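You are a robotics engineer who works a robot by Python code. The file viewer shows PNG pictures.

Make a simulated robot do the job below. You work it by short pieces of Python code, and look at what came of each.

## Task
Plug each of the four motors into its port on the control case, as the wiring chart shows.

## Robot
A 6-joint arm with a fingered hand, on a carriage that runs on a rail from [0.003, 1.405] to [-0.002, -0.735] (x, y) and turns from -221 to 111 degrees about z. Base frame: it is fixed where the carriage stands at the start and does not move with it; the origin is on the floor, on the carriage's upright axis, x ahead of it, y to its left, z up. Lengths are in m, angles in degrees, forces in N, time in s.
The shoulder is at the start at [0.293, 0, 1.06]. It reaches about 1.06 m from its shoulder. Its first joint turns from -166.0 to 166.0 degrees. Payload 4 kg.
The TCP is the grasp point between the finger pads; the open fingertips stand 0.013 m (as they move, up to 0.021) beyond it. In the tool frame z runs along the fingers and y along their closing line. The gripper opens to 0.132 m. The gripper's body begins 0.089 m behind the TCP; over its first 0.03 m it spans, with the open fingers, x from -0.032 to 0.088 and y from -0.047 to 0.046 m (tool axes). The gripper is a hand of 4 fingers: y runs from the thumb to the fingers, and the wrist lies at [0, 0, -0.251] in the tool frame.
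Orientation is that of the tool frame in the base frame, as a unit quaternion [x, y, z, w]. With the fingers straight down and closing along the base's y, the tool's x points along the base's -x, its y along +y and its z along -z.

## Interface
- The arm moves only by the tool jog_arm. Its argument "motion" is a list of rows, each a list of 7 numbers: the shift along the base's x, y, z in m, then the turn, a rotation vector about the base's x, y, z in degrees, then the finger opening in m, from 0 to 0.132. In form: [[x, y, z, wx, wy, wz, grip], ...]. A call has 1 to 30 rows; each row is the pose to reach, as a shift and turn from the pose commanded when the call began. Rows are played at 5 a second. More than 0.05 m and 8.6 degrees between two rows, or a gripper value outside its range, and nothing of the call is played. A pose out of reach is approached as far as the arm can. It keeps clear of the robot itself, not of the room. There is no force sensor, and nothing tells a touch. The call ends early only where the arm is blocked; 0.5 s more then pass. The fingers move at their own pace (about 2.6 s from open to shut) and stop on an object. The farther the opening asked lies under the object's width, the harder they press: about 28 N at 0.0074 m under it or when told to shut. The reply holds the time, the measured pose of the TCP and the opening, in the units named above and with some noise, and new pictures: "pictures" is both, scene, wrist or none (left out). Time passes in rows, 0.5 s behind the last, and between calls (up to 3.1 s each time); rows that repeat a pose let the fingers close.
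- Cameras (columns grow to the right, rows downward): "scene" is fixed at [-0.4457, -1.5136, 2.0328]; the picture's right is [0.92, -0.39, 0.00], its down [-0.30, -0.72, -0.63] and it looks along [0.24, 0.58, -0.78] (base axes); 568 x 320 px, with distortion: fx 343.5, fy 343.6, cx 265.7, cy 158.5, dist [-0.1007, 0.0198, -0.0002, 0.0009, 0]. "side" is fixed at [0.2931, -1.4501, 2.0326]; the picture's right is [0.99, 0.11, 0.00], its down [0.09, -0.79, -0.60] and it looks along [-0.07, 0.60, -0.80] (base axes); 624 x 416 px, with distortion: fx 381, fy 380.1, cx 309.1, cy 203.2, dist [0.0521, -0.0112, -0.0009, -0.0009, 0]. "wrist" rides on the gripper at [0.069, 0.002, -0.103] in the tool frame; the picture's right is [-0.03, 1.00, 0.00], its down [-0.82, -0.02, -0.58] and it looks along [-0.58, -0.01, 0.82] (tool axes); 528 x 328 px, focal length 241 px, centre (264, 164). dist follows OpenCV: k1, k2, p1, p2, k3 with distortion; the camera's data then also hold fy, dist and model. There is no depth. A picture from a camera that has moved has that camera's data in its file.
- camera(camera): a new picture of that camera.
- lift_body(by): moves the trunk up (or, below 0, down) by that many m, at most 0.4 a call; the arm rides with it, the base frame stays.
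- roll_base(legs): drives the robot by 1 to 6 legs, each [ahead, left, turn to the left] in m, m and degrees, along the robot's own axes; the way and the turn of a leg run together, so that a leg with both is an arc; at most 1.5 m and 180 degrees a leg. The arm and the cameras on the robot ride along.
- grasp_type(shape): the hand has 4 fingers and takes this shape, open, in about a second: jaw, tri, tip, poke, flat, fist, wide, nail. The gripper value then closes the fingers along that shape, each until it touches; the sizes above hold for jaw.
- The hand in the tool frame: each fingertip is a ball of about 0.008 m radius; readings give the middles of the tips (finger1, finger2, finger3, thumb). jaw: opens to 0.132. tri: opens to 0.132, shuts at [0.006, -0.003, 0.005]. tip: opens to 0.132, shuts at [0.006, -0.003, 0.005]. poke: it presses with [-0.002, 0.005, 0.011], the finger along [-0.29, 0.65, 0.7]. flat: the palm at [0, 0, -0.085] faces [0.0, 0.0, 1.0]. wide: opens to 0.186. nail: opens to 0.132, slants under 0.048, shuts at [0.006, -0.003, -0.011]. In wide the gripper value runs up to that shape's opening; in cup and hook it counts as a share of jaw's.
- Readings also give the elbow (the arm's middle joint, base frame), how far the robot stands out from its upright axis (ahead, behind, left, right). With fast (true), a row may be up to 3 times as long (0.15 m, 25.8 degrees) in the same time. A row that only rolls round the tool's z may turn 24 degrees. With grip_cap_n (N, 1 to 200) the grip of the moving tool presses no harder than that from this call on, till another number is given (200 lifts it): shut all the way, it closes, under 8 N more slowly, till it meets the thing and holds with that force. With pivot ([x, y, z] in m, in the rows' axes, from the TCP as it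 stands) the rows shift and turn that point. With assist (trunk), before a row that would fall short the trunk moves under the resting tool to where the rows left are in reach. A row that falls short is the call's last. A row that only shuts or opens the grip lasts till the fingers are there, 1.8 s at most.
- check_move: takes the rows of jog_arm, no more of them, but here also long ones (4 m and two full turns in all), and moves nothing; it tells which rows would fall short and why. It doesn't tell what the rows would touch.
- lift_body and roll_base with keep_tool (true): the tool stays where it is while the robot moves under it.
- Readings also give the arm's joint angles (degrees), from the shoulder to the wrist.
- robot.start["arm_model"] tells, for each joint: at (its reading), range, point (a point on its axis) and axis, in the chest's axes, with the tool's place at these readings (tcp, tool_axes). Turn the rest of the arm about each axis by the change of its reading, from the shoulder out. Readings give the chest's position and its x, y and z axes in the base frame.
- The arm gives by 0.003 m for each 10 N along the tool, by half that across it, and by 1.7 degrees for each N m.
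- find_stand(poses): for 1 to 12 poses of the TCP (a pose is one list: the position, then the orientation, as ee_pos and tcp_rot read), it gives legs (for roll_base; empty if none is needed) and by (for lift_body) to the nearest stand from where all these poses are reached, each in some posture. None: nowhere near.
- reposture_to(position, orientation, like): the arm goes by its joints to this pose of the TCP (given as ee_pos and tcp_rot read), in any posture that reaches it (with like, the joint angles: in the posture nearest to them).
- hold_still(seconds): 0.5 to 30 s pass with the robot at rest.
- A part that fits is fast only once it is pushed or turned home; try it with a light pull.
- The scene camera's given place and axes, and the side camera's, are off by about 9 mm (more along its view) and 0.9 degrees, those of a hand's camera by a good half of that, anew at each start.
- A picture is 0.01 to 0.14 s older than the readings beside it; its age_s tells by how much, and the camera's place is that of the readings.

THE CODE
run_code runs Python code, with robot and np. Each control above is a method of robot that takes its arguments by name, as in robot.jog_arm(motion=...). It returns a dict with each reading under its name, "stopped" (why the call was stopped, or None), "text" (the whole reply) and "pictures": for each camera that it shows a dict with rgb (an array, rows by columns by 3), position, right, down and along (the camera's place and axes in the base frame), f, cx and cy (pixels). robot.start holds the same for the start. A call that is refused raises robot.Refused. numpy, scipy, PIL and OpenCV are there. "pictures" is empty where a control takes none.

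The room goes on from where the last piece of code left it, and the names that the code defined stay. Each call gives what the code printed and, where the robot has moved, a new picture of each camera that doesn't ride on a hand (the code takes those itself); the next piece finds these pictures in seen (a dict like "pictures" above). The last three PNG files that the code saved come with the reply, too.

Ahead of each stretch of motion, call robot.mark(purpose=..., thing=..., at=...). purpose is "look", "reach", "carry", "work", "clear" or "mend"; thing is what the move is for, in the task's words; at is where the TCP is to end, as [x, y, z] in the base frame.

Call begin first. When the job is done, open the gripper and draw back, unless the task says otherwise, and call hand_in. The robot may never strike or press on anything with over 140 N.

Request:
begin()

```text
The code runs in /workdir/runs/start0.
time_s: 0.0
ee_pos: [0.1891, -0.3225, 1.1485]
tcp_rot: [0.0, 1.0, 0.0, 0.0]
grip_width: 0.132
shape: jaw
fingertips: [[0.0186, 0.0738, 0.0049], [-0.0186, 0.0736, 0.0054], [-0.0175, -0.0739, 0.0053], [0.0178, -0.0741, 0.0049]]
joint angles: [107.8, -9.3, 0.0, 118.5, 0.0, 70.8, 162.2]
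elbow: [0.3031, 0.0295, 1.4838]
trunk travel left (down, up): [-0.375, 0.253]
robot x, y, heading: [0.0004, -0.0003, 0.1]
stands out: [0.393, 0.3, 1.635, 0.965]
chest position: [0.2925, -0.0007, 1.0594]
chest axes: [[1.0, 0.0, 0.0], [0.0, 1.0, 0.0], [0.0, 0.0, 1.0]]
at 0 s; pictures: scene, side
```

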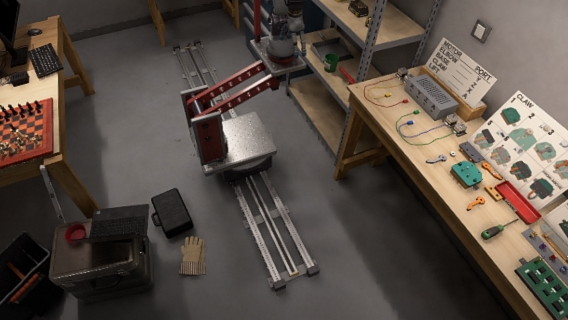

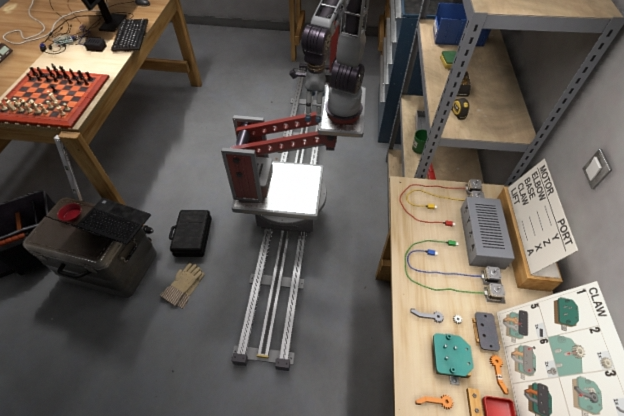

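```python
import pprint, cv2
from PIL import Image
s=robot.start
print({k:v for k,v in s.items() if k not in('pictures',)})
for k,p in s['pictures'].items():
    print(k,{a:b for a,b in p.items() if a!='rgb'},p['rgb'].shape)
def crop(p,box,sc,name):
    im=Image.fromarray(p['rgb'] if isinstance(p,dict) else p)
    if box: im=im.crop(box)
    im=im.resize((int(im.width*sc),int(im.height*sc)),Image.LANCZOS); im.save(name)
crop(s['pictures']['side'],(380,150,600,330),5,'a.png')
crop(s['pictures']['scene'],(340,30,520,170),6,'b.png')
w=robot.camera(camera='wrist')
print(w.keys())
pw=w['pictures']['wrist']
print({a:b for a,b in pw.items() if a!='rgb'})
crop(pw,None,2,'c.png')
```

```text
{'stopped': None, 'text': 'time_s: 0.0\nee_pos: [0.1891, -0.3225, 1.1485]\ntcp_rot: [0.0, 1.0, 0.0, 0.0]\ngrip_width: 0.132\nshape: jaw\nfingertips: [[0.0186, 0.0738, 0.0049], [-0.0186, 0.0736, 0.0054], [-0.0175, -0.0739, 0.0053], [0.0178, -0.0741, 0.0049]]\njoint angles: [107.8, -9.3, 0.0, 118.5, 0.0, 70.8, 162.2]\nelbow: [0.3031, 0.0295, 1.4838]\ntrunk travel left (down, up): [-0.375, 0.253]\nrobot x, y, heading: [0.0004, -0.0003, 0.1]\nstands out: [0.393, 0.3, 1.635, 0.965]\nchest position: [0.2925, -0.0007, 1.0594]\nchest axes: [[1.0, 0.0, 0.0], [0.0, 1.0, 0.0], [0.0, 0.0, 1.0]]', 'time_s': 0.0, 'ee_pos': [0.1891, -0.3225, 1.1485], 'tcp_rot': [0.0, 1.0, 0.0, 0.0], 'grip_width': 0.132, 'shape': 'jaw', 'fingertips': [[0.0186, 0.0738, 0.0049], [-0.0186, 0.0736, 0.0054], [-0.0175, -0.0739, 0.0053], [0.0178, -0.0741, 0.0049]], 'joint angles': [107.8, -9.3, 0.0, 118.5, 0.0, 70.8, 162.2], 'elbow': [0.3031, 0.0295, 1.4838], 'trunk travel left (down, up)': [-0.375, 0.253], 'robot x, y, heading': [0.0004, -0.0003, 0.1], 'stands out': [0.393, 0.3, 1.635, 0.965], 'chest position': [0.2925, -0.0007,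 1.0594], 'chest axes': [[1.0, 0.0, 0.0], [0.0, 1.0, 0.0], [0.0, 0.0, 1.0]], 'arm_model': {'at': [107.83, -9.32, 0.0, 118.48, 0.0, 70.85, 162.17], 'range': [[-164.0, 164.0], [-84.0, 118.0], [0.0, 0.0], [2.0, 147.0], [-164.0, 164.0], [-115.0, 115.0], [-172.0, 172.0]], 'point': [[0.0, 0.0, -0.1625], [0.0, 0.0, 0.0], [0.0063, 0.0196, 0.1255], [0.0089, 0.0278, 0.4249], [-0.0299, -0.093, 0.4232], [-0.1038, -0.3229, 0.3393], [-0.1038, -0.3229, 0.2693]], 'axis': [[0.0, 0.0, -1.0], [0.952, -0.3062, 0.0], [0.0, 0.0, 0.0], [0.952, -0.3062, 0.0], [-0.2892, -0.8993, -0.3282], [0.952, -0.3062, 0.0], [0.0001, 0.0001, -1.0]], 'slides': [False, False, False, False, False, False, False], 'tcp': [-0.1038, -0.3229, 0.088], 'tool_axes': [[-1.0, 0.0, -0.0001], [0.0, 1.0, 0.0001], [0.0001, 0.0001, -1.0]]}}
scene {'position': array([-0.4457, -1.5136,  2.0328]), 'right': array([ 0.9225, -0.386 ,  0.    ]), 'down': array([-0.3002, -0.7173, -0.6288]), 'along': array([ 0.2427,  0.5801, -0.7776]), 'f': 343.5, 'cx': 265.7, 'cy': 158.5, 'fy': 343.6, 'dist': array([-0.1007,  0.0198, -0.0002,  0.0009,  0.    ]), 'model': 'radial', 'age_s': 0.046} (320, 568, 3)
wrist {'position': array([ 0.1195, -0.3212,  1.2509]), 'right': array([ 0.0248,  0.9997, -0.001 ]), 'down': array([ 0.815 , -0.0197,  0.5791]), 'along': array([ 0.5789, -0.0152, -0.8153]), 'f': 241.3, 'cx': 264.0, 'cy': 164.0, 'age_s': 0.021} (328, 528, 3)
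side {'position': array([ 0.2931, -1.4501,  2.0326]), 'right': array([0.9937, 0.1123, 0.    ]), 'down': array([ 0.0896, -0.793 , -0.6026]), 'along': array([-0.0676,  0.5988, -0.7981]), 'f': 381.0, 'cx': 309.1, 'cy': 203.2, 'fy': 380.1, 'dist': array([ 0.0521, -0.0112, -0.0009, -0.0009,  0.    ]), 'model': 'radial', 'age_s': 0.03} (416, 624, 3)
dict_keys(['stopped', 'text', 'taken', 'pictures'])
{'position': array([ 0.1195, -0.3212,  1.2509]), 'right': array([ 0.0248,  0.9997, -0.001 ]), 'down': array([ 0.815 , -0.0197,  0.5791]), 'along': array([ 0.5789, -0.0152, -0.8153]), 'f': 241.3, 'cx': 264.0, 'cy': 164.0, 'age_s': 0.021}
at 0 s; pictures: a.png, b.png, c.png
```

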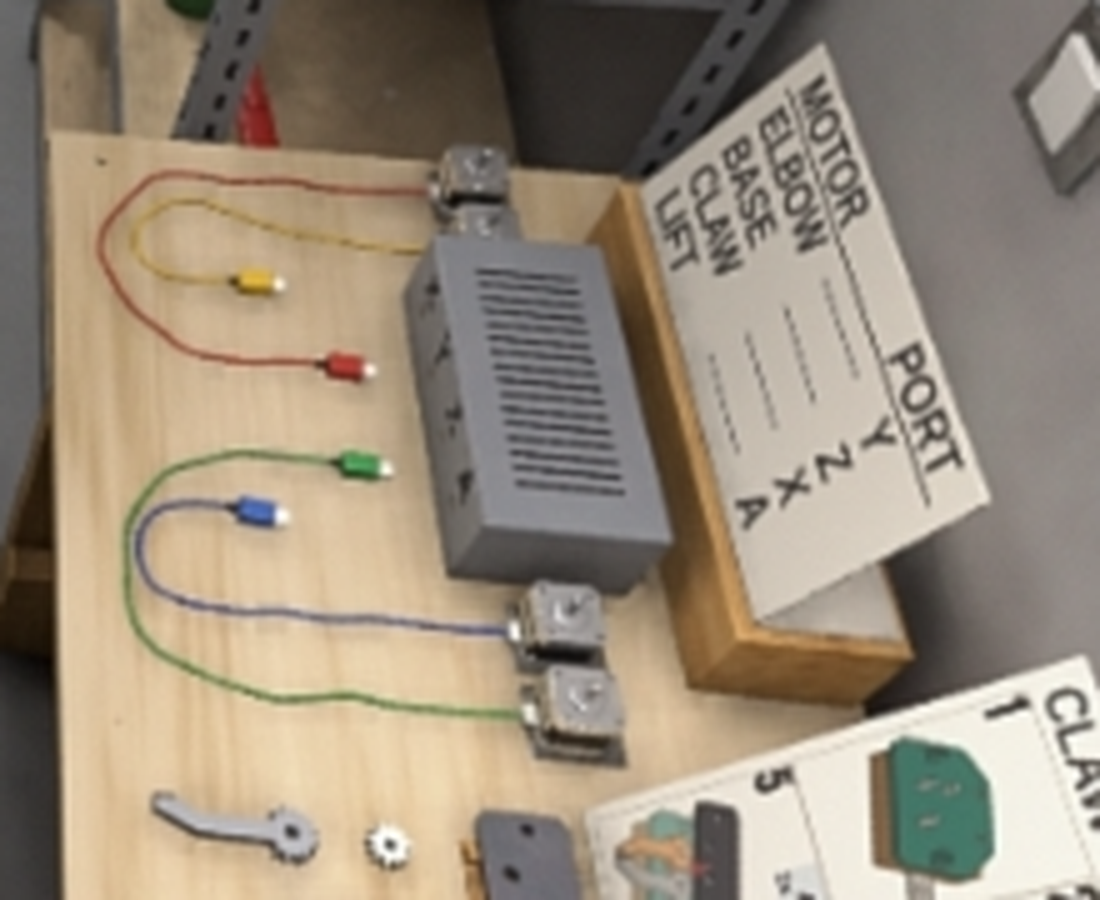

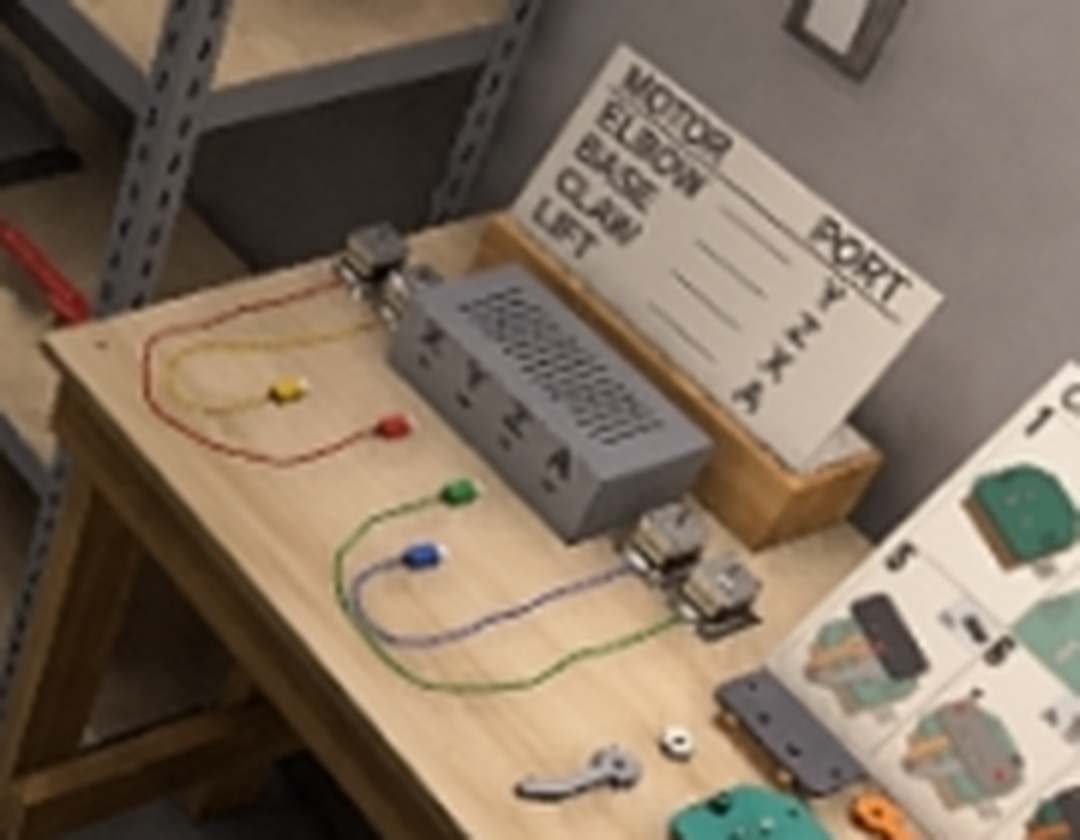

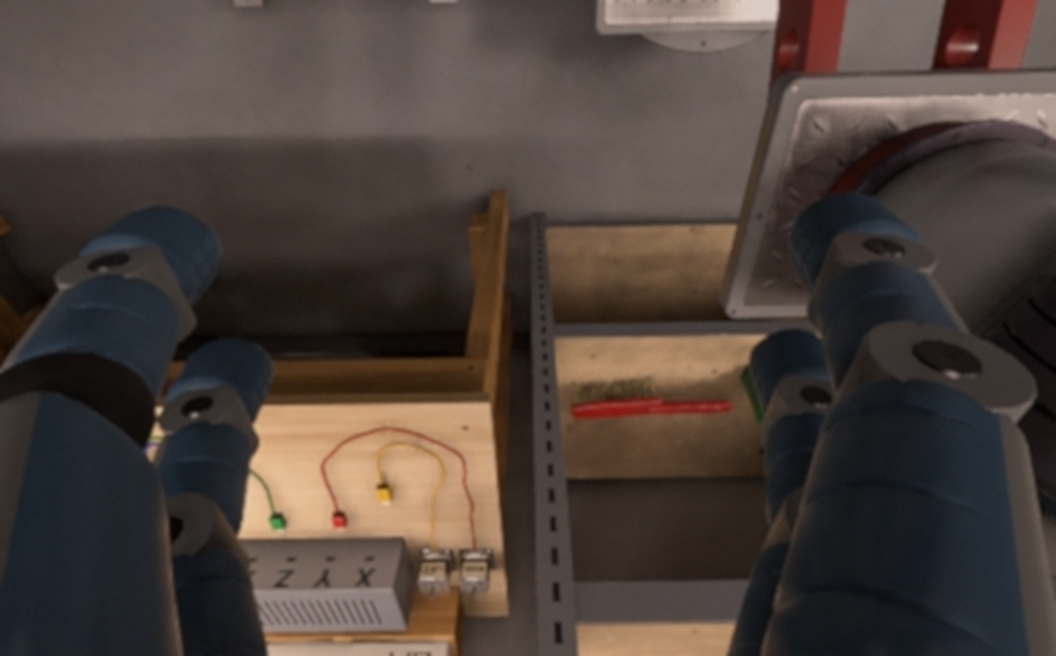

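```python
from scipy.spatial.transform import Rotation as Rot
def avg(cam,n=6):
    ps=[robot.camera(camera=cam)['pictures'][cam] for i in range(n)]
    p=dict(ps[-1]); p['rgb']=np.clip(np.mean([q['rgb'].astype(float) for q in ps],0)+.5,0,255).astype(np.uint8)
    for k in('position','right','down','along'): p[k]=np.mean([q[k] for q in ps],0)
    return p
def KD(p):
    return np.array([[p['f'],0,p['cx']],[0,p.get('fy',p['f']),p['cy']],[0,0,1.]]),np.array(p.get('dist',np.zeros(5)),float)
def RM(p): return np.array([p['right'],p['down'],p['along']])
def ray(p,uv):
    K,D=KD(p); n=cv2.undistortPoints(np.array([[uv]],float),K,D)[0,0]
    d=RM(p).T@np.array([n[0],n[1],1]); return np.array(p['position']),d/np.linalg.norm(d)
def proj(p,X):
    K,D=KD(p); X=np.atleast_2d(np.array(X,float)); c=(X-p['position'])@RM(p).T
    return cv2.projectPoints(c,np.zeros(3),np.zeros(3),K,D)[0][:,0]
def tri(obs):
    A=np.zeros((3,3));b=np.zeros(3)
    for p,uv in obs:
        o,d=ray(p,uv);M=np.eye(3)-np.outer(d,d);A+=M;b+=M@o
    X=np.linalg.solve(A,b)
    return X,[np.round(proj(p,X)[0]-uv,1) for p,uv in obs]
def onz(p,uv,z):
    o,d=ray(p,uv);return o+d*(z-o[2])/d[2]
def onx(p,uv,x):
    o,d=ray(p,uv);return o+d*(x-o[0])/d[0]
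np.set_printoptions(precision=4,suppress=True)
S0=avg('side',10);C0=avg('scene',10);W0=avg('wrist',10)
im=Image.fromarray(W0['rgb']).crop((110,190,270,328)).resize((1280,1104),Image.BICUBIC);im.save('c.png')
crop(S0,(390,170,520,310),8,'a.png');crop(C0,(355,60,485,150),9,'b.png')
def sd(u,v): return (380+u/5-.5,150+v/5-.5)
def sc(u,v): return (340+u/6-.5,30+v/6-.5)
def wr(u,v): return (u/2-.5,v/2-.5)
for n,a,b,c in [('yel',(256,283),(287,391),(383,493)),('red',(345,367),(392,428),(339,519)),('grn',(360,465),(458,492),(278,521)),('blu',(257,512),(421,556),None),('corner',(50,131),(42,341),(491,402)),('caseTL',(437,238),(428,289),None),('caseTR',(483,527),(601,478),None),('caseBR',(449,576),(571,541),None),('caseTRb',(670,543),(712,441),None)]:
    obs=[(S0,sd(*a)),(C0,sc(*b))]
    print(n,tri(obs), tri(obs+[(W0,wr(*c))]) if c else '')
```

```text
yel (array([ 0.6522, -0.5253,  0.8782]), [array([-0.1, -4.4]), array([1.3, 3. ])]) (array([ 0.6532, -0.5217,  0.8702]), [array([-0.4, -3.8]), array([0.6, 3.7]), array([0.6, 2.7])])
red (array([ 0.7104, -0.5966,  0.8774]), [array([-0.2, -4.3]), array([1.3, 2.8])]) (array([ 0.7113, -0.5937,  0.8693]), [array([-0.6, -3.7]), array([0.6, 3.6]), array([0.6, 2.8])])
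grn (array([ 0.7102, -0.6838,  0.8809]), [array([-0.2, -4.3]), array([1.4, 2.7])]) (array([ 0.7133, -0.6788,  0.8696]), [array([-0.5, -3.7]), array([0.5, 3.6]), array([0.3, 2.8])])
blu (array([ 0.6366, -0.7297,  0.8782]), [array([-0.2, -4.2]), array([1.4, 2.7])]) 
corner (array([ 0.5033, -0.3715,  0.8602]), [array([-0. , -4.1]), array([1.2, 3. ])]) (array([ 0.5017, -0.3724,  0.8592]), [array([-0.4, -3.8]), array([1. , 3.3]), array([0.6, 1.7])])
caseTL (array([ 0.7517, -0.5451,  0.9732]), [array([-0.1, -4.7]), array([1.3, 3.1])]) 
caseTR (array([ 0.7563, -0.7681,  0.9531]), [array([-0.4, -5. ]), array([1.6, 3. ])]) 
caseBR (array([ 0.7568, -0.7688,  0.886 ]), [array([-0.4, -4.5]), array([1.5, 2.7])]) 
caseTRb (array([ 0.8678, -0.7708,  0.9587]), [array([-0.5, -4.7]), array([1.5, 2.7])])
at 0 s; pictures: c.png, a.png, b.png
```

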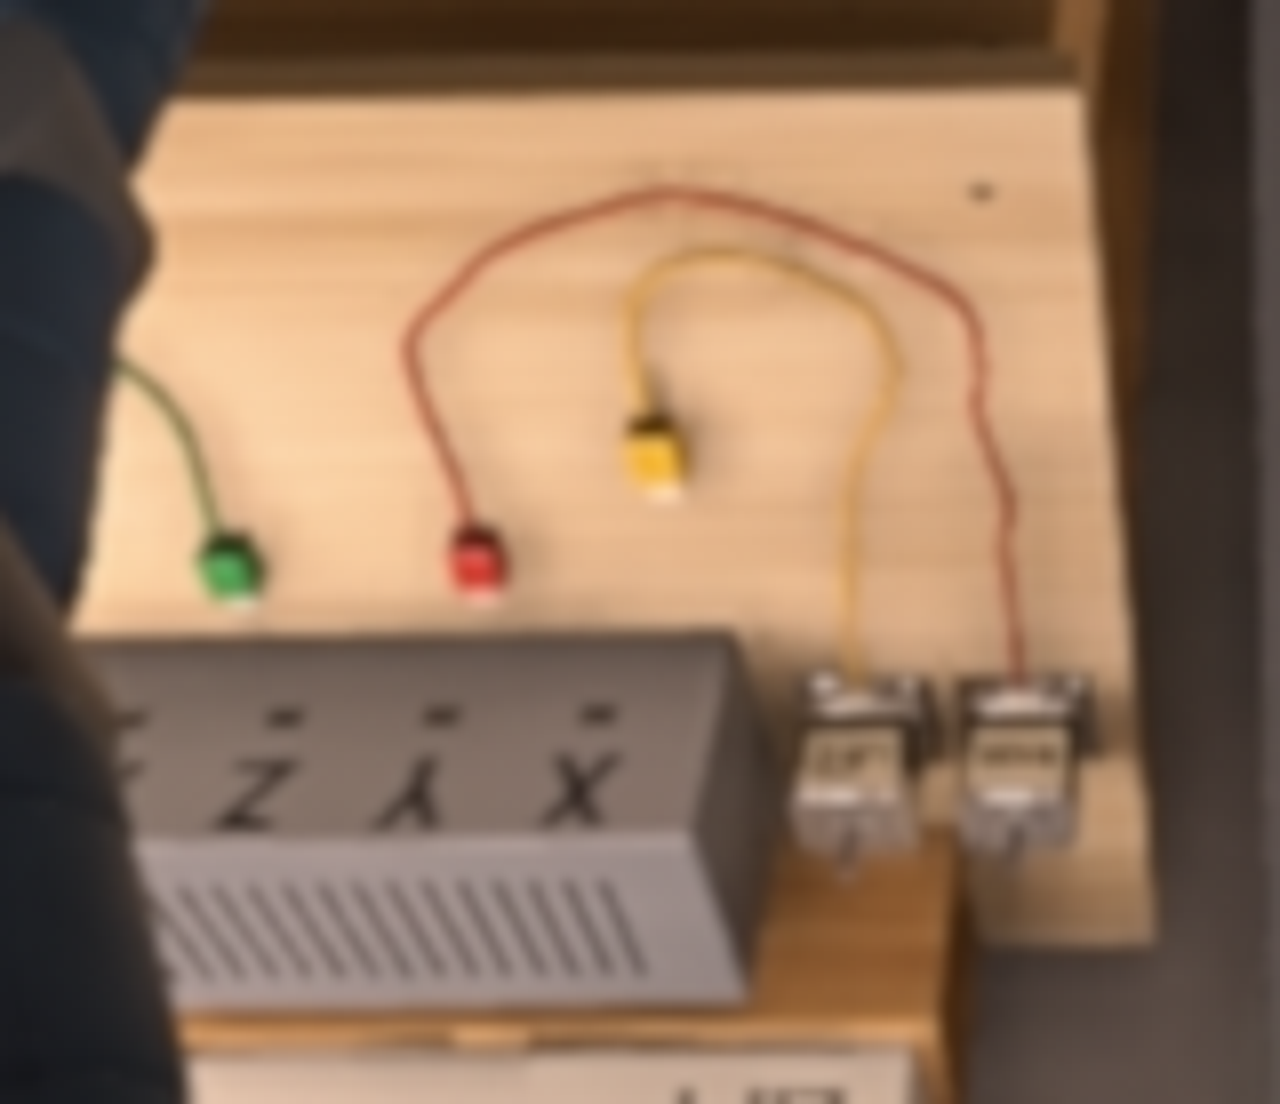

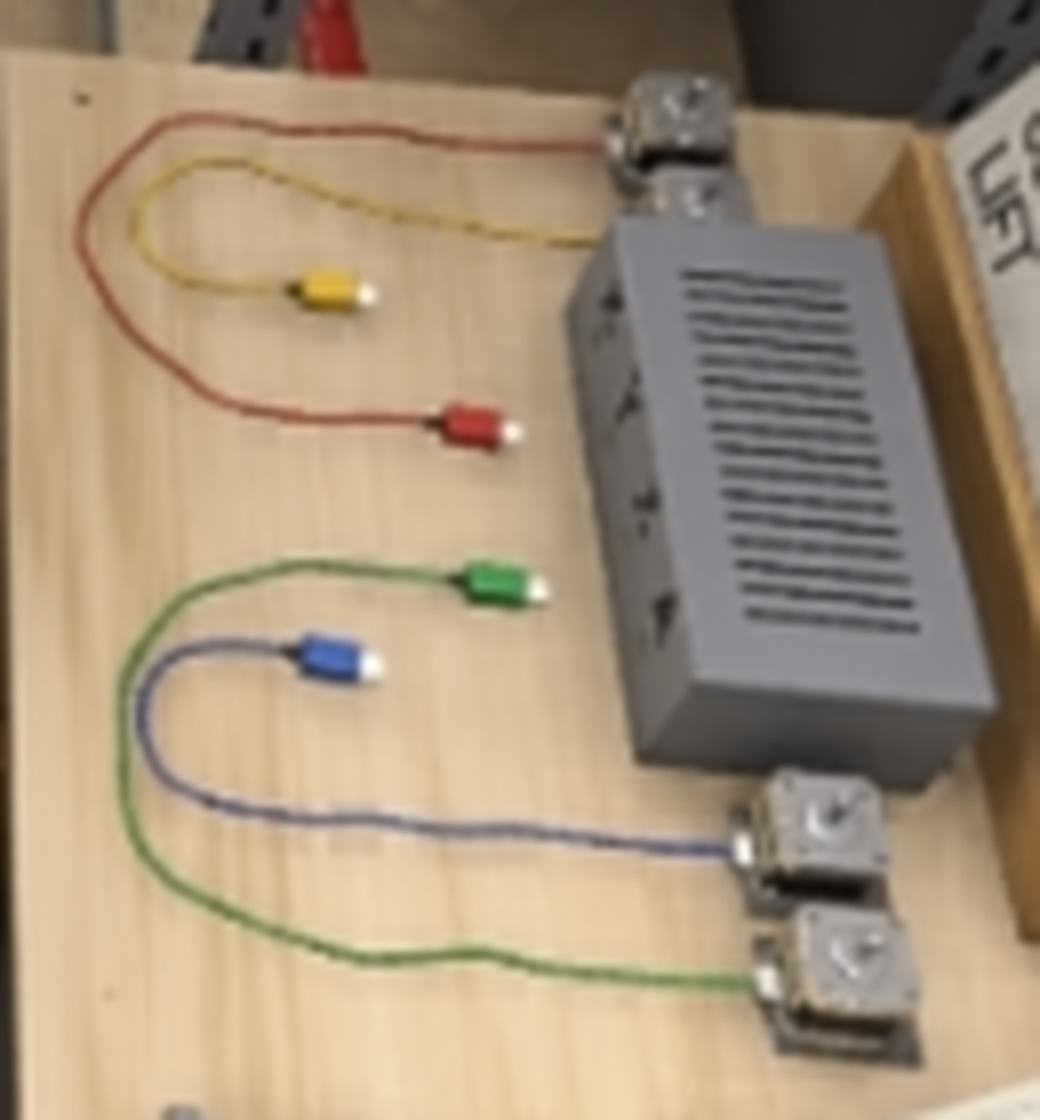

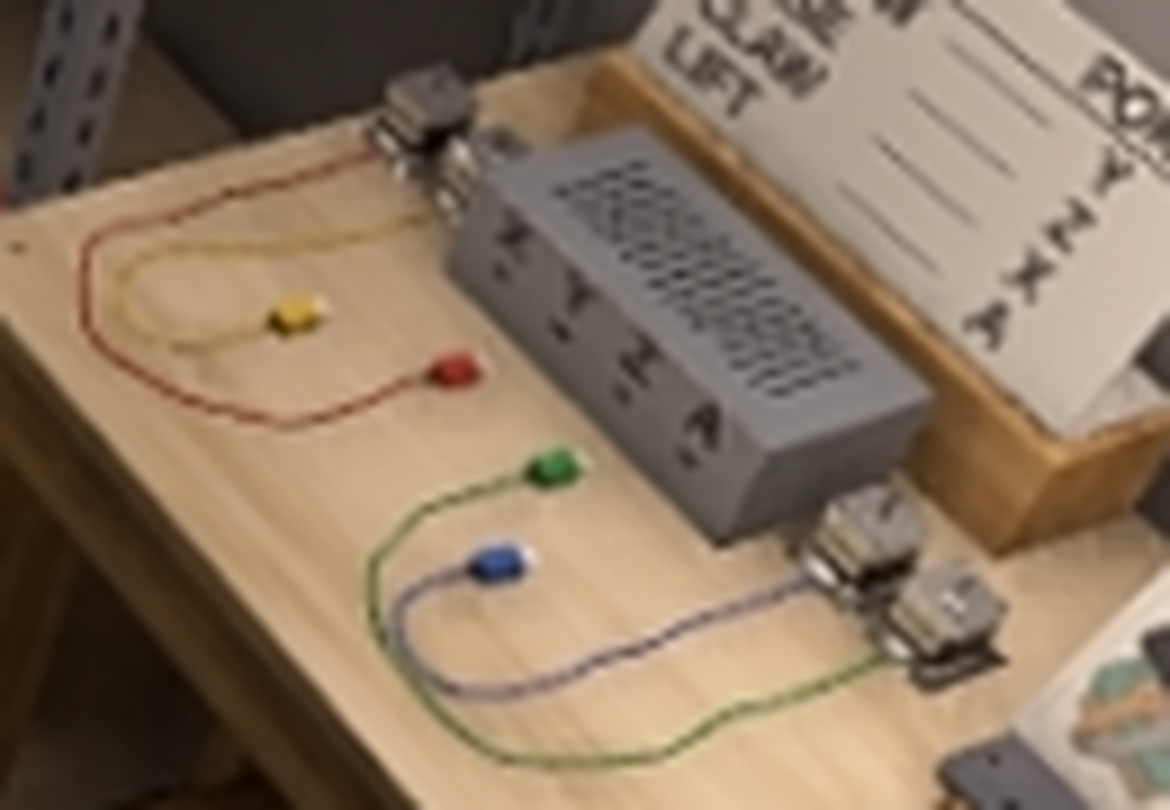

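```python
from scipy.optimize import least_squares
AM=s['arm_model']
def fk(q,full=False):
    R=np.eye(3);t=np.zeros(3);pts=[]
    for i in range(7):
        pts.append(R@np.array(AM['point'][i])+t)
        a=np.array(AM['axis'][i],float)
        if np.linalg.norm(a)<.5: continue
        Ri=Rot.from_rotvec(a/np.linalg.norm(a)*np.radians(q[i]-AM['at'][i])).as_matrix();p=np.array(AM['point'][i])
        t=R@(p-Ri@p)+t;R=R@Ri
    P=R@np.array(AM['tcp'])+t;Rt=R@np.array(AM['tool_axes']).T
    return (P,Rt,pts) if full else (P,Rt)
def Rtool(tilt,yaw=0):
    return (Rot.from_euler('z',yaw,degrees=True)*Rot.from_euler('y',-tilt,degrees=True)*Rot.from_quat([0,1,0,0]))
def ik(P,R,by,th,q0,dz=0):
    Rc=Rot.from_euler('z',th,degrees=True).as_matrix();c=np.array([0,by,0])+Rc@np.array([.2925,0,1.0594+dz])
    Pl=Rc.T@(np.array(P)-c);Rl=Rc.T@R.as_matrix()
    def f(x):
        q=np.insert(x,2,0);p,r=fk(q)
        return np.r_[p-Pl,0.3*Rot.from_matrix(r@Rl.T).as_rotvec()]
    r=least_squares(f,np.delete(q0,2));return np.round(np.insert(r.x,2,0)),round(r.cost,7)
print(Rtool(30).as_matrix())
for by,th in[(-.7,90),(-.7,70),(-.6,90),(-.7,50)]:
    print(by,th)
    for P,t in[((.55,-.65,1.0),15),((.653,-.52,.87),30),((.637,-.73,.87),30),((.75,-.57,.895),30),((.75,-.745,.895),30)]:
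        print('  ',P,ik(P,Rtool(t),by,th,[th+20,20,0,90,0,50,-110]))
for n,uv,z in[('blackcase',(208,212),.08),('toolbox',(152,230),.35),('shelfpost',(420,172),.86),('ltable',(80,125),.8)]:
    print(n,onz(S0,uv,z))
print(tri([(S0,(473,22)),(C0,(383,3))]))
```

```text
[[-0.866  0.     0.5  ]
 [ 0.     1.     0.   ]
 [-0.5    0.    -0.866]]
-0.7 90
   (0.55, -0.65, 1.0) (array([ 117.,   25.,    0.,  101.,   10.,   41., -123.]), np.float64(0.0))
   (0.653, -0.52, 0.87) (array([ 102.,   37.,    0.,  107.,   46.,    8., -146.]), np.float64(0.0))
   (0.637, -0.73, 0.87) (array([ 122.,   44.,    0.,   94.,   45.,   22., -161.]), np.float64(0.0))
   (0.75, -0.57, 0.895) (array([ 105.,   46.,    0.,   84.,   20.,   22., -121.]), np.float64(0.0))
   (0.75, -0.745, 0.895) (array([ 118.,   54.,    0.,   67.,   25.,   34., -136.]), np.float64(0.0))
-0.7 70
   (0.55, -0.65, 1.0) (array([ 100.,   14.,    0.,  118.,   13.,   36., -130.]), np.float64(0.0))
   (0.653, -0.52, 0.87) (array([ 83.,  29.,   0., 126., -57.,  -7., -45.]), np.float64(0.0))
   (0.637, -0.73, 0.87) (array([ 107.,   35.,    0.,  112.,   67.,   19., -189.]), np.float64(0.0))
   (0.75, -0.57, 0.895) (array([  85.,   35.,    0.,  106.,   39.,   12., -142.]), np.float64(0.0))
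   (0.75, -0.745, 0.895) (array([ 101.,   42.,    0.,   92.,   39.,   25., -154.]), np.float64(0.0))
-0.6 90
   (0.55, -0.65, 1.0) (array([ 125.,   31.,    0.,   90.,   12.,   47., -132.]), np.float64(0.0))
   (0.653, -0.52, 0.87) (array([ 112.,   40.,    0.,  102.,   47.,   15., -155.]), np.float64(0.0))
   (0.637, -0.73, 0.87) (array([ 130.,   50.,    0.,   80.,   38.,   31., -159.]), np.float64(0.0))
   (0.75, -0.57, 0.895) (array([ 113.,   50.,    0.,   76.,   24.,   28., -132.]), np.float64(0.0))
   (0.75, -0.745, 0.895) (array([ 125.,   64.,    0.,   48.,   24.,   46., -138.]), np.float64(0.0))
-0.7 50
   (0.55, -0.65, 1.0) (array([  80.,    2.,    0.,  134.,   14.,   32., -132.]), np.float64(0.0))
   (0.653, -0.52, 0.87) (array([ 57.,  22.,   0., 141., -16., -14., -81.]), np.float64(0.0))
   (0.637, -0.73, 0.87) (array([ 88.,  27.,   0., 130., -85., -18., -39.]), np.float64(0.0))
   (0.75, -0.57, 0.895) (array([  62.,   27.,    0.,  124.,   89.,    6., -190.]), np.float64(0.0))
   (0.75, -0.745, 0.895) (array([  82.,   33.,    0.,  112.,   59.,   18., -176.]), np.float64(0.0))
blackcase [-0.4958 -0.1257  0.08  ]
toolbox [-0.6424 -0.4541  0.35  ]
shelfpost [ 0.6269 -0.3601  0.86  ]
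ltable [-0.9293 -0.1892  0.8   ]
(array([ 0.6402, -0.3018,  1.3666]), [array([-10.7,  26.7]), array([  1.9, -17.7])])
at 0 s; pictures: none, as the robot has not moved
```

```python
for by,th,dz in[(-.7,90,-.2),(-.7,70,-.2),(-.7,60,-.25),(-.7,50,-.25),(-.65,40,-.3),(-.7,70,-.3)]:
    print(by,th,dz)
    for P,t in[((.55,-.65,1.0),15),((.653,-.52,.87),30),((.637,-.73,.87),30),((.75,-.57,.895),30),((.75,-.745,.895),30)]:
        print('  ',P,ik(P,Rtool(t),by,th,[th+20,20,0,90,0,50,-110],dz))
print(robot.find_stand(poses=[list(P)+list(Rtool(30).as_quat()) for P in[(.653,-.52,.87),(.637,-.73,.87),(.75,-.57,.895),(.75,-.745,.895)]]))
crop(S0,(200,0,420,260),4,'a.png')
```

```text
-0.7 90 -0.2
   (0.55, -0.65, 1.0) (array([ 117.,   17.,    0.,   80.,    7.,   69., -118.]), np.float64(0.0))
   (0.653, -0.52, 0.87) (array([ 102.,   22.,    0.,   98.,   12.,   31., -110.]), np.float64(0.0))
   (0.637, -0.73, 0.87) (array([ 122.,   30.,    0.,   85.,   24.,   42., -137.]), np.float64(0.0))
   (0.75, -0.57, 0.895) (array([ 105.,   35.,    0.,   73.,   10.,   44., -110.]), np.float64(0.0))
   (0.75, -0.745, 0.895) (array([ 118.,   46.,    0.,   52.,   17.,   56., -125.]), np.float64(0.0))
-0.7 70 -0.2
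   (0.55, -0.65, 1.0) (array([ 100.,    4.,    0.,   98.,    8.,   66., -123.]), np.float64(0.0))
   (0.653, -0.52, 0.87) (array([  83.,    9.,    0.,  116.,   14.,   26., -114.]), np.float64(0.0))
   (0.637, -0.73, 0.87) (array([ 107.,   18.,    0.,  103.,   29.,   37., -147.]), np.float64(0.0))
   (0.75, -0.57, 0.895) (array([  85.,   21.,    0.,   95.,   13.,   36., -114.]), np.float64(0.0))
   (0.75, -0.745, 0.895) (array([ 101.,   30.,    0.,   80.,   21.,   45., -133.]), np.float64(0.0))
-0.7 60 -0.25
   (0.55, -0.65, 1.0) (array([  91.,   -3.,    0.,   98.,    8.,   72., -123.]), np.float64(0.0))
   (0.653, -0.52, 0.87) (array([  71.,   -0.,    0.,  119.,   10.,   32., -108.]), np.float64(0.0))
   (0.637, -0.73, 0.87) (array([  98.,    9.,    0.,  107.,   27.,   42., -145.]), np.float64(0.0))
   (0.75, -0.57, 0.895) (array([  74.,   12.,    0.,   99.,   11.,   40., -111.]), np.float64(0.0))
   (0.75, -0.745, 0.895) (array([  92.,   22.,    0.,   86.,   21.,   48., -133.]), np.float64(0.0))
-0.7 50 -0.25
   (0.55, -0.65, 1.0) (array([  80.,  -10.,    0.,  105.,    8.,   72., -122.]), np.float64(0.0))
   (0.653, -0.52, 0.87) (array([  57.,   -6.,    0.,  125.,    7.,   31., -102.]), np.float64(0.0))
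   (0.637, -0.73, 0.87) (array([  88.,    3.,    0.,  115.,   28.,   41., -146.]), np.float64(0.0))
   (0.75, -0.57, 0.895) (array([  62.,    6.,    0.,  107.,   10.,   37., -109.]), np.float64(0.0))
   (0.75, -0.745, 0.895) (array([  82.,   15.,    0.,   96.,   22.,   45., -134.]), np.float64(0.0))
-0.65 40 -0.3
   (0.55, -0.65, 1.0) (array([  76.,  -12.,    0.,   99.,    9.,   81., -126.]), np.float64(0.0))
   (0.653, -0.52, 0.87) (array([  51.,  -13.,    0.,  124.,    8.,   40., -106.]), np.float64(0.0))
   (0.637, -0.73, 0.87) (array([  83.,   -2.,    0.,  113.,   27.,   49., -147.]), np.float64(0.0))
   (0.75, -0.57, 0.895) (array([  55.,    0.,    0.,  106.,   11.,   45., -111.]), np.float64(0.0))
   (0.75, -0.745, 0.895) (array([  75.,   10.,    0.,   94.,   21.,   52., -135.]), np.float64(0.0))
-0.7 70 -0.3
   (0.55, -0.65, 1.0) (array([ 100.,    4.,    0.,   82.,    8.,   81., -121.]), np.float64(0.0))
   (0.653, -0.52, 0.87) (array([  83.,    4.,    0.,  106.,   10.,   41., -108.]), np.float64(0.0))
   (0.637, -0.73, 0.87) (array([ 107.,   14.,    0.,   93.,   23.,   50., -138.]), np.float64(0.0))
   (0.75, -0.57, 0.895) (array([  85.,   18.,    0.,   84.,   10.,   49., -110.]), np.float64(0.0))
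   (0.75, -0.745, 0.895) (array([ 101.,   28.,    0.,   68.,   18.,   59., -127.]), np.float64(0.0))
{'stopped': None, 'text': 'legs: [[-0.0005, -0.2271, 0.0]]\nby: 0.0', 'legs': [[-0.0005, -0.2271, 0.0]], 'by': 0.0, 'pictures': {}}
at 0 s; pictures: scene, side, a.png
```

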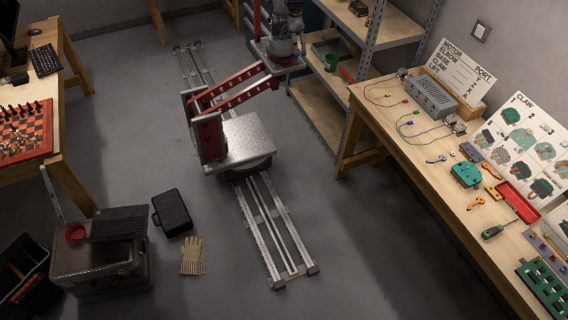

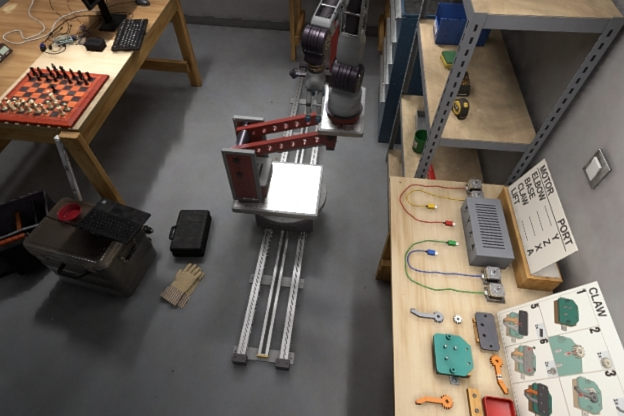

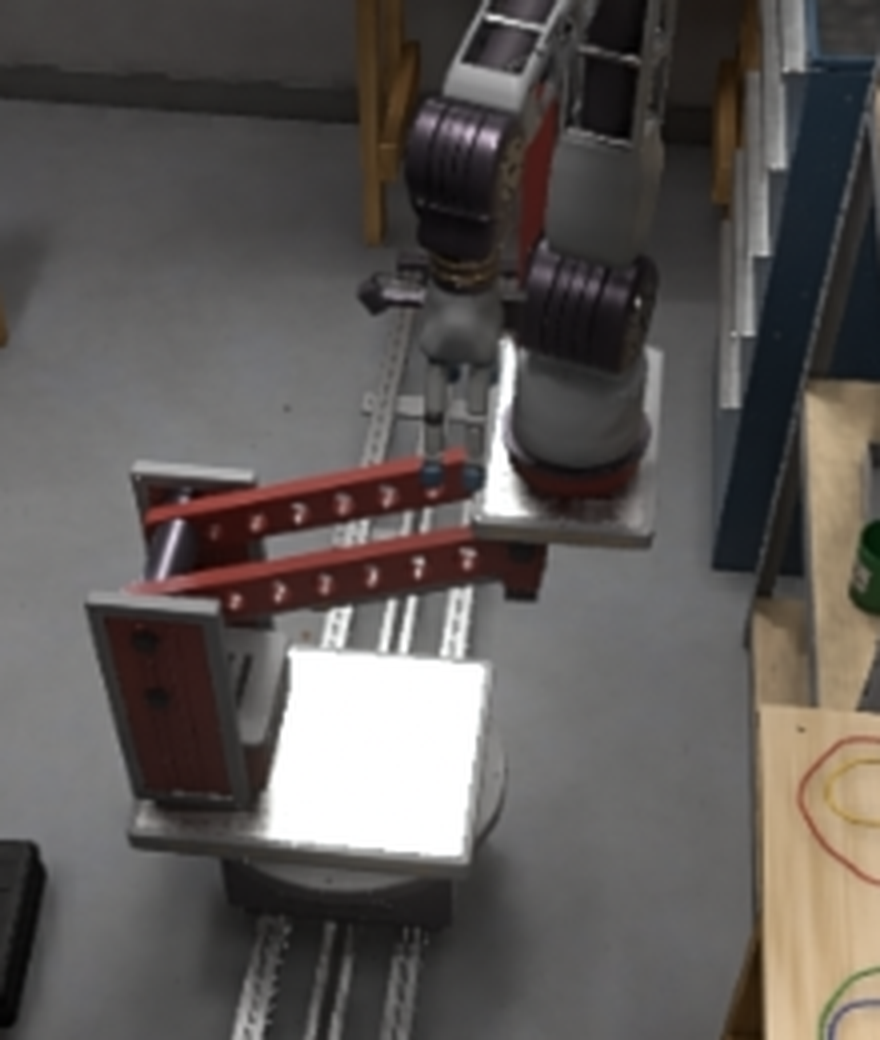

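```python
def brief(r):
    print({k:r.get(k) for k in('stopped','time_s','ee_pos','tcp_rot','grip_width','joint angles')})
robot.mark(purpose='reach',thing='plug of the ELBOW motor (red)',at=[0.71,-0.595,0.87])
r=robot.roll_base(legs=[[0,-0.70,0],[0,0,65]]);print(r['text'])
if not r['stopped']:
    r=robot.lift_body(by=-0.25,keep_tool=True);print(r['text'])
```

```text
time_s: 6.5
ee_pos: [0.3719, -0.6626, 1.1468]
tcp_rot: [-0.532, 0.847, 0.0, 0.0]
grip_width: 0.132
shape: jaw
fingertips: [[0.0186, 0.0738, 0.0049], [-0.0186, 0.0736, 0.0054], [-0.0175, -0.0739, 0.0053], [0.0178, -0.0741, 0.0049]]
joint angles: [107.8, -9.3, 0.0, 118.5, -0.1, 70.8, 162.2]
elbow: [0.1033, -0.4105, 1.4858]
trunk travel left (down, up): [-0.375, 0.253]
robot x, y, heading: [-0.0006, -0.6939, 64.4]
stands out: [2.157, 0.301, 1.123, 0.406]
chest position: [0.1253, -0.4295, 1.0592]
chest axes: [[0.4336, 0.9011, 0.0], [-0.9011, 0.4336, -0.0001], [-0.0001, 0.0001, 1.0]]
time_s: 10.7
ee_pos: [0.372, -0.6621, 1.1472]
tcp_rot: [-0.533, 0.846, 0.0, 0.0]
grip_width: 0.132
shape: jaw
fingertips: [[0.0186, 0.0738, 0.0049], [-0.0186, 0.0736, 0.0054], [-0.0175, -0.0739, 0.0053], [0.0178, -0.0741, 0.0049]]
joint angles: [110.8, -4.9, 0.0, 75.4, 0.0, 109.4, 159.1]
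elbow: [0.1369, -0.4166, 1.2384]
trunk travel left (down, up): [-0.125, 0.503]
robot x, y, heading: [-0.0007, -0.6939, 64.4]
stands out: [2.158, 0.301, 1.122, 0.406]
chest position: [0.1343, -0.4125, 0.811]
chest axes: [[0.433, 0.9014, 0.0], [-0.9014, 0.433, 0.0], [0.0, 0.0, 1.0]]
at 11 s; pictures: scene, side
```

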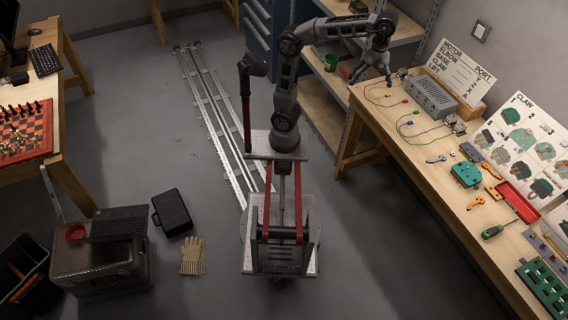

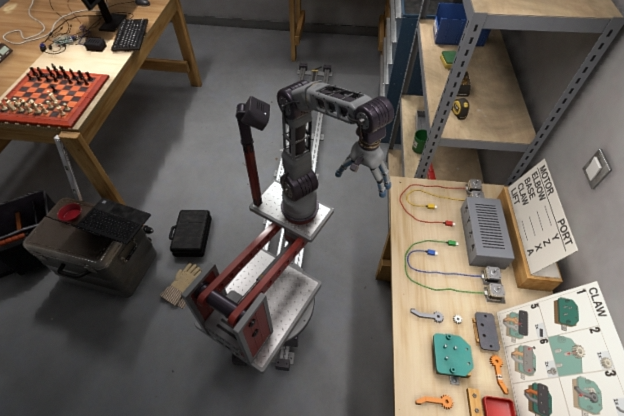

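```python
P=[.57,-.655,1.04];R=Rtool(25)
q,c=ik(P,R,-.694,64.4,[90,0,0,90,0,70,-120],-.25);print(q,c)
r=robot.reposture_to(position=P,orientation=list(R.as_quat()),like=list(q));brief(r)
W1=avg('wrist',10);r1=r
def show(p,name='c.png',sc=2.5,box=None,flip=True):
    im=Image.fromarray(p['rgb'])
    if box: im=im.crop(box)
    im=im.resize((int(im.width*sc),int(im.height*sc)),Image.BICUBIC)
    if flip: im=im.rotate(180)
    im.save(name)
show(W1,flip=False)
show(W1,'b.png',5,(120,30,410,200))
```

```text
[  98.   -2.    0.   93.   15.   68. -127.] 0.0
{'stopped': None, 'time_s': 17.4, 'ee_pos': [0.5684, -0.6554, 1.0387], 'tcp_rot': [0.0, 0.976, 0.002, 0.216], 'grip_width': 0.132, 'joint angles': [100.8, -1.0, 0.0, 92.1, 15.7, 69.2, -129.4]}
at 17 s; pictures: scene, side, c.png, b.png
```

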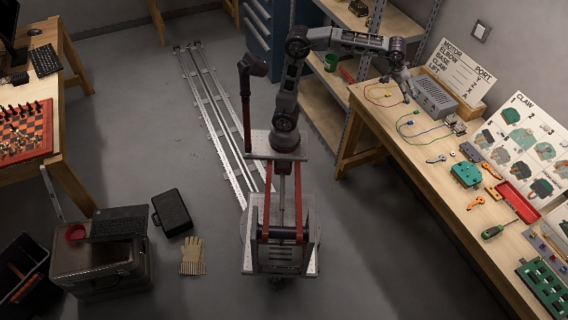

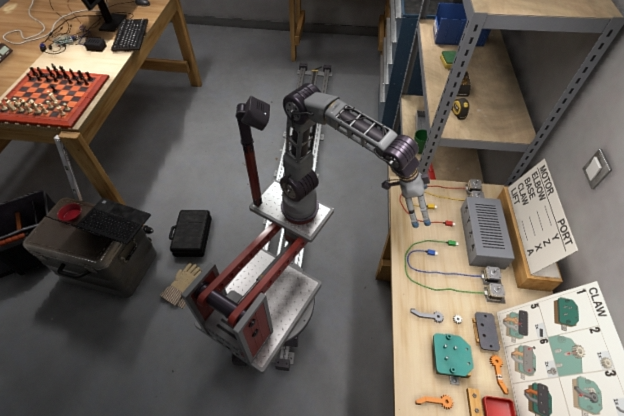

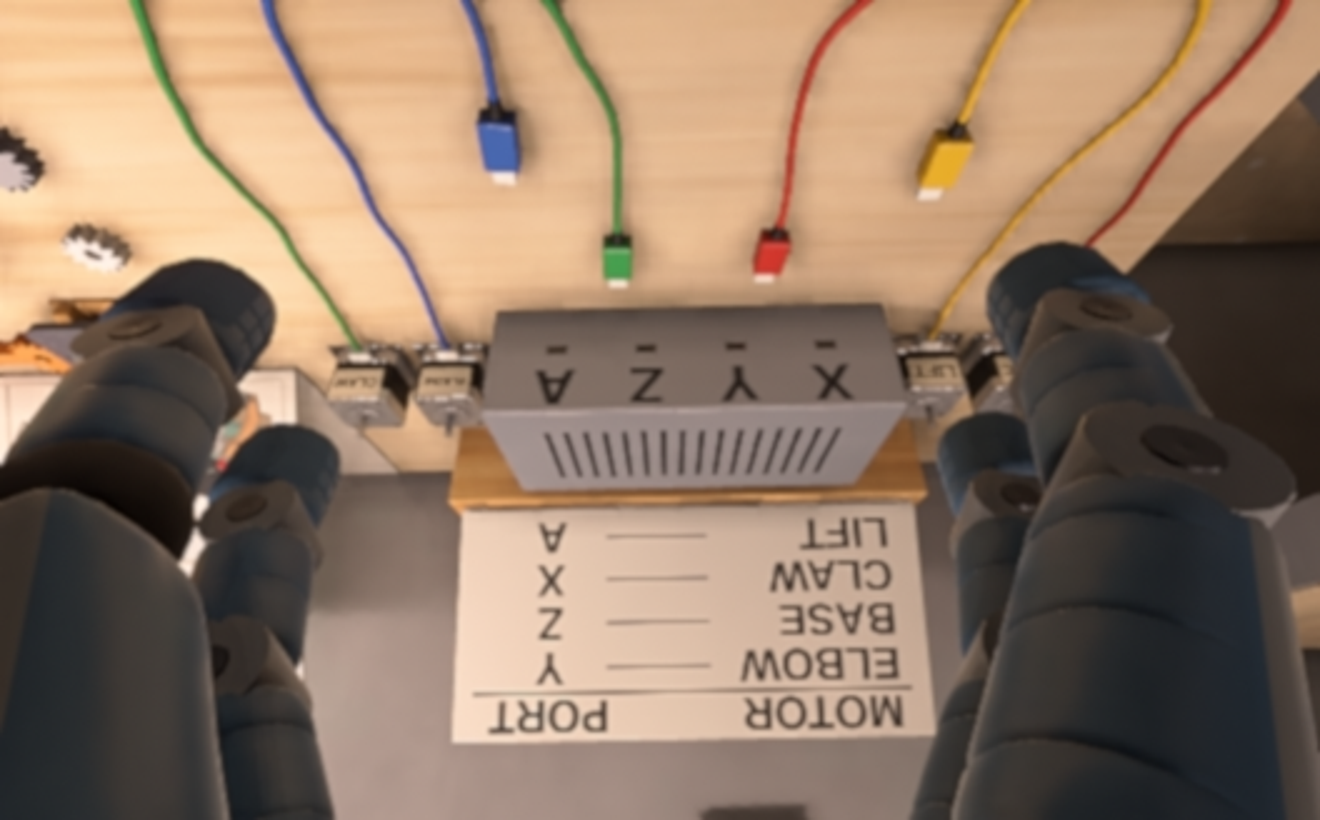

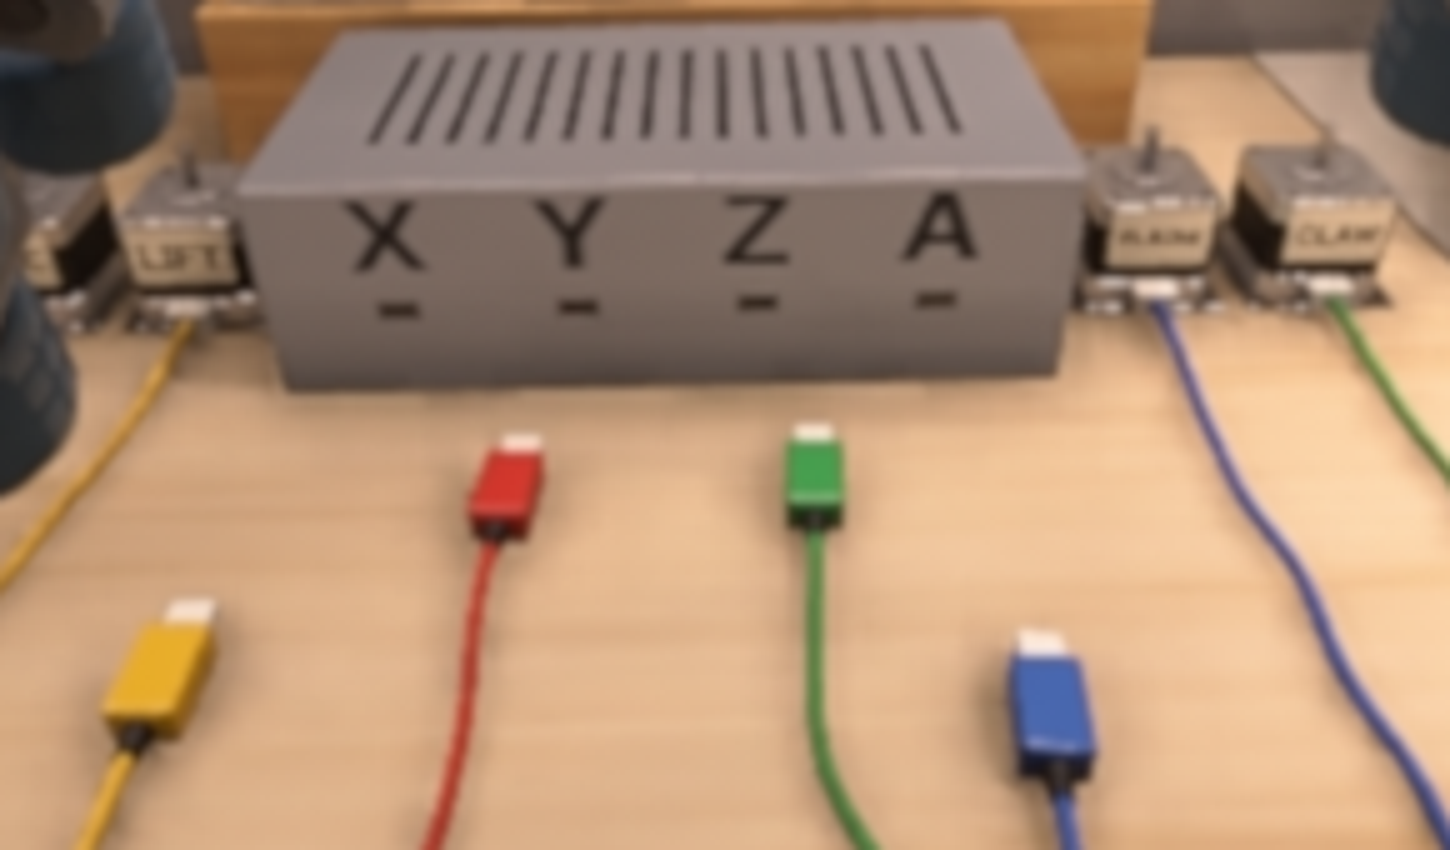

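```python
robot.mark(purpose='reach',thing='plug of the CLAW motor (green)',at=[0.71,-0.68,0.87])
r=robot.grasp_type(shape='nail');print(r['text'])
W1b=avg('wrist',10);show(W1b,flip=False)
def u1(u,v): return (120+(1450-u)/5-.5,30+(850-v)/5-.5)
def u0(u,v): return (110+u/8-.5,190+v/8-.5)
for n,a,b in[('X',(398,310),(597,715)),('Y',(578,306),(441,716)),('Z',(757,302),(283,718)),('BL',(286,391),(730,633)),('TL',(238,189),(691,835)),('TLb',(343,32),(748,1000)),('grn',(814,470),(230,572)),('red',(508,480),(476,566)),('yel',(160,667),(654,460))]:
    print(n,tri([(W1,u1(*a)),(W0,u0(*b))]))
S1=avg('side',6);crop(S1,(370,150,470,260),9,'a.png')
```

```text
time_s: 18.4
ee_pos: [0.5684, -0.6554, 1.0387]
tcp_rot: [0.0, 0.976, 0.002, 0.216]
grip_width: 0.132
shape: nail
fingertips: [[0.0186, 0.0738, 0.0049], [-0.0186, 0.0736, 0.0054], [-0.0175, -0.0739, 0.0053], [0.0178, -0.0741, 0.0049]]
joint angles: [100.8, -1.0, 0.0, 92.1, 15.7, 69.2, -129.4]
elbow: [0.1589, -0.4303, 1.235]
trunk travel left (down, up): [-0.125, 0.503]
robot x, y, heading: [-0.0007, -0.6939, 64.4]
stands out: [2.158, 0.301, 1.122, 0.56]
chest position: [0.1343, -0.4125, 0.811]
chest axes: [[0.433, 0.9014, 0.0], [-0.9014, 0.433, 0.0], [0.0, 0.0, 1.0]]
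X (array([ 0.7583, -0.5574,  0.8936]), [array([-0.2, -1.2]), array([0. , 0.7])])
Y (array([ 0.7572, -0.611 ,  0.894 ]), [array([-0.3, -1.3]), array([0. , 0.7])])
Z (array([ 0.7543, -0.6642,  0.8957]), [array([-0.4, -1.3]), array([0.1, 0.8])])
BL (array([ 0.7594, -0.518 ,  0.8631]), [array([-0.3, -1.1]), array([0.1, 0.7])])
TL (array([ 0.7631, -0.5169,  0.9329]), [array([-0.2, -1.6]), array([-0.,  1.])])
TLb (array([ 0.8775, -0.5176,  0.934 ]), [array([-0.1, -0.7]), array([-0.1,  0.5])])
grn (array([ 0.7102, -0.6785,  0.8694]), [array([-0.9, -2.1]), array([0.3, 1.1])])
red (array([ 0.7101, -0.5945,  0.8687]), [array([-0.7, -2.2]), array([0.2, 1.1])])
yel (array([ 0.6526, -0.522 ,  0.8687]), [array([-0.7, -2.4]), array([0.3, 1.1])])
at 18 s; pictures: scene, side, c.png, a.png
```

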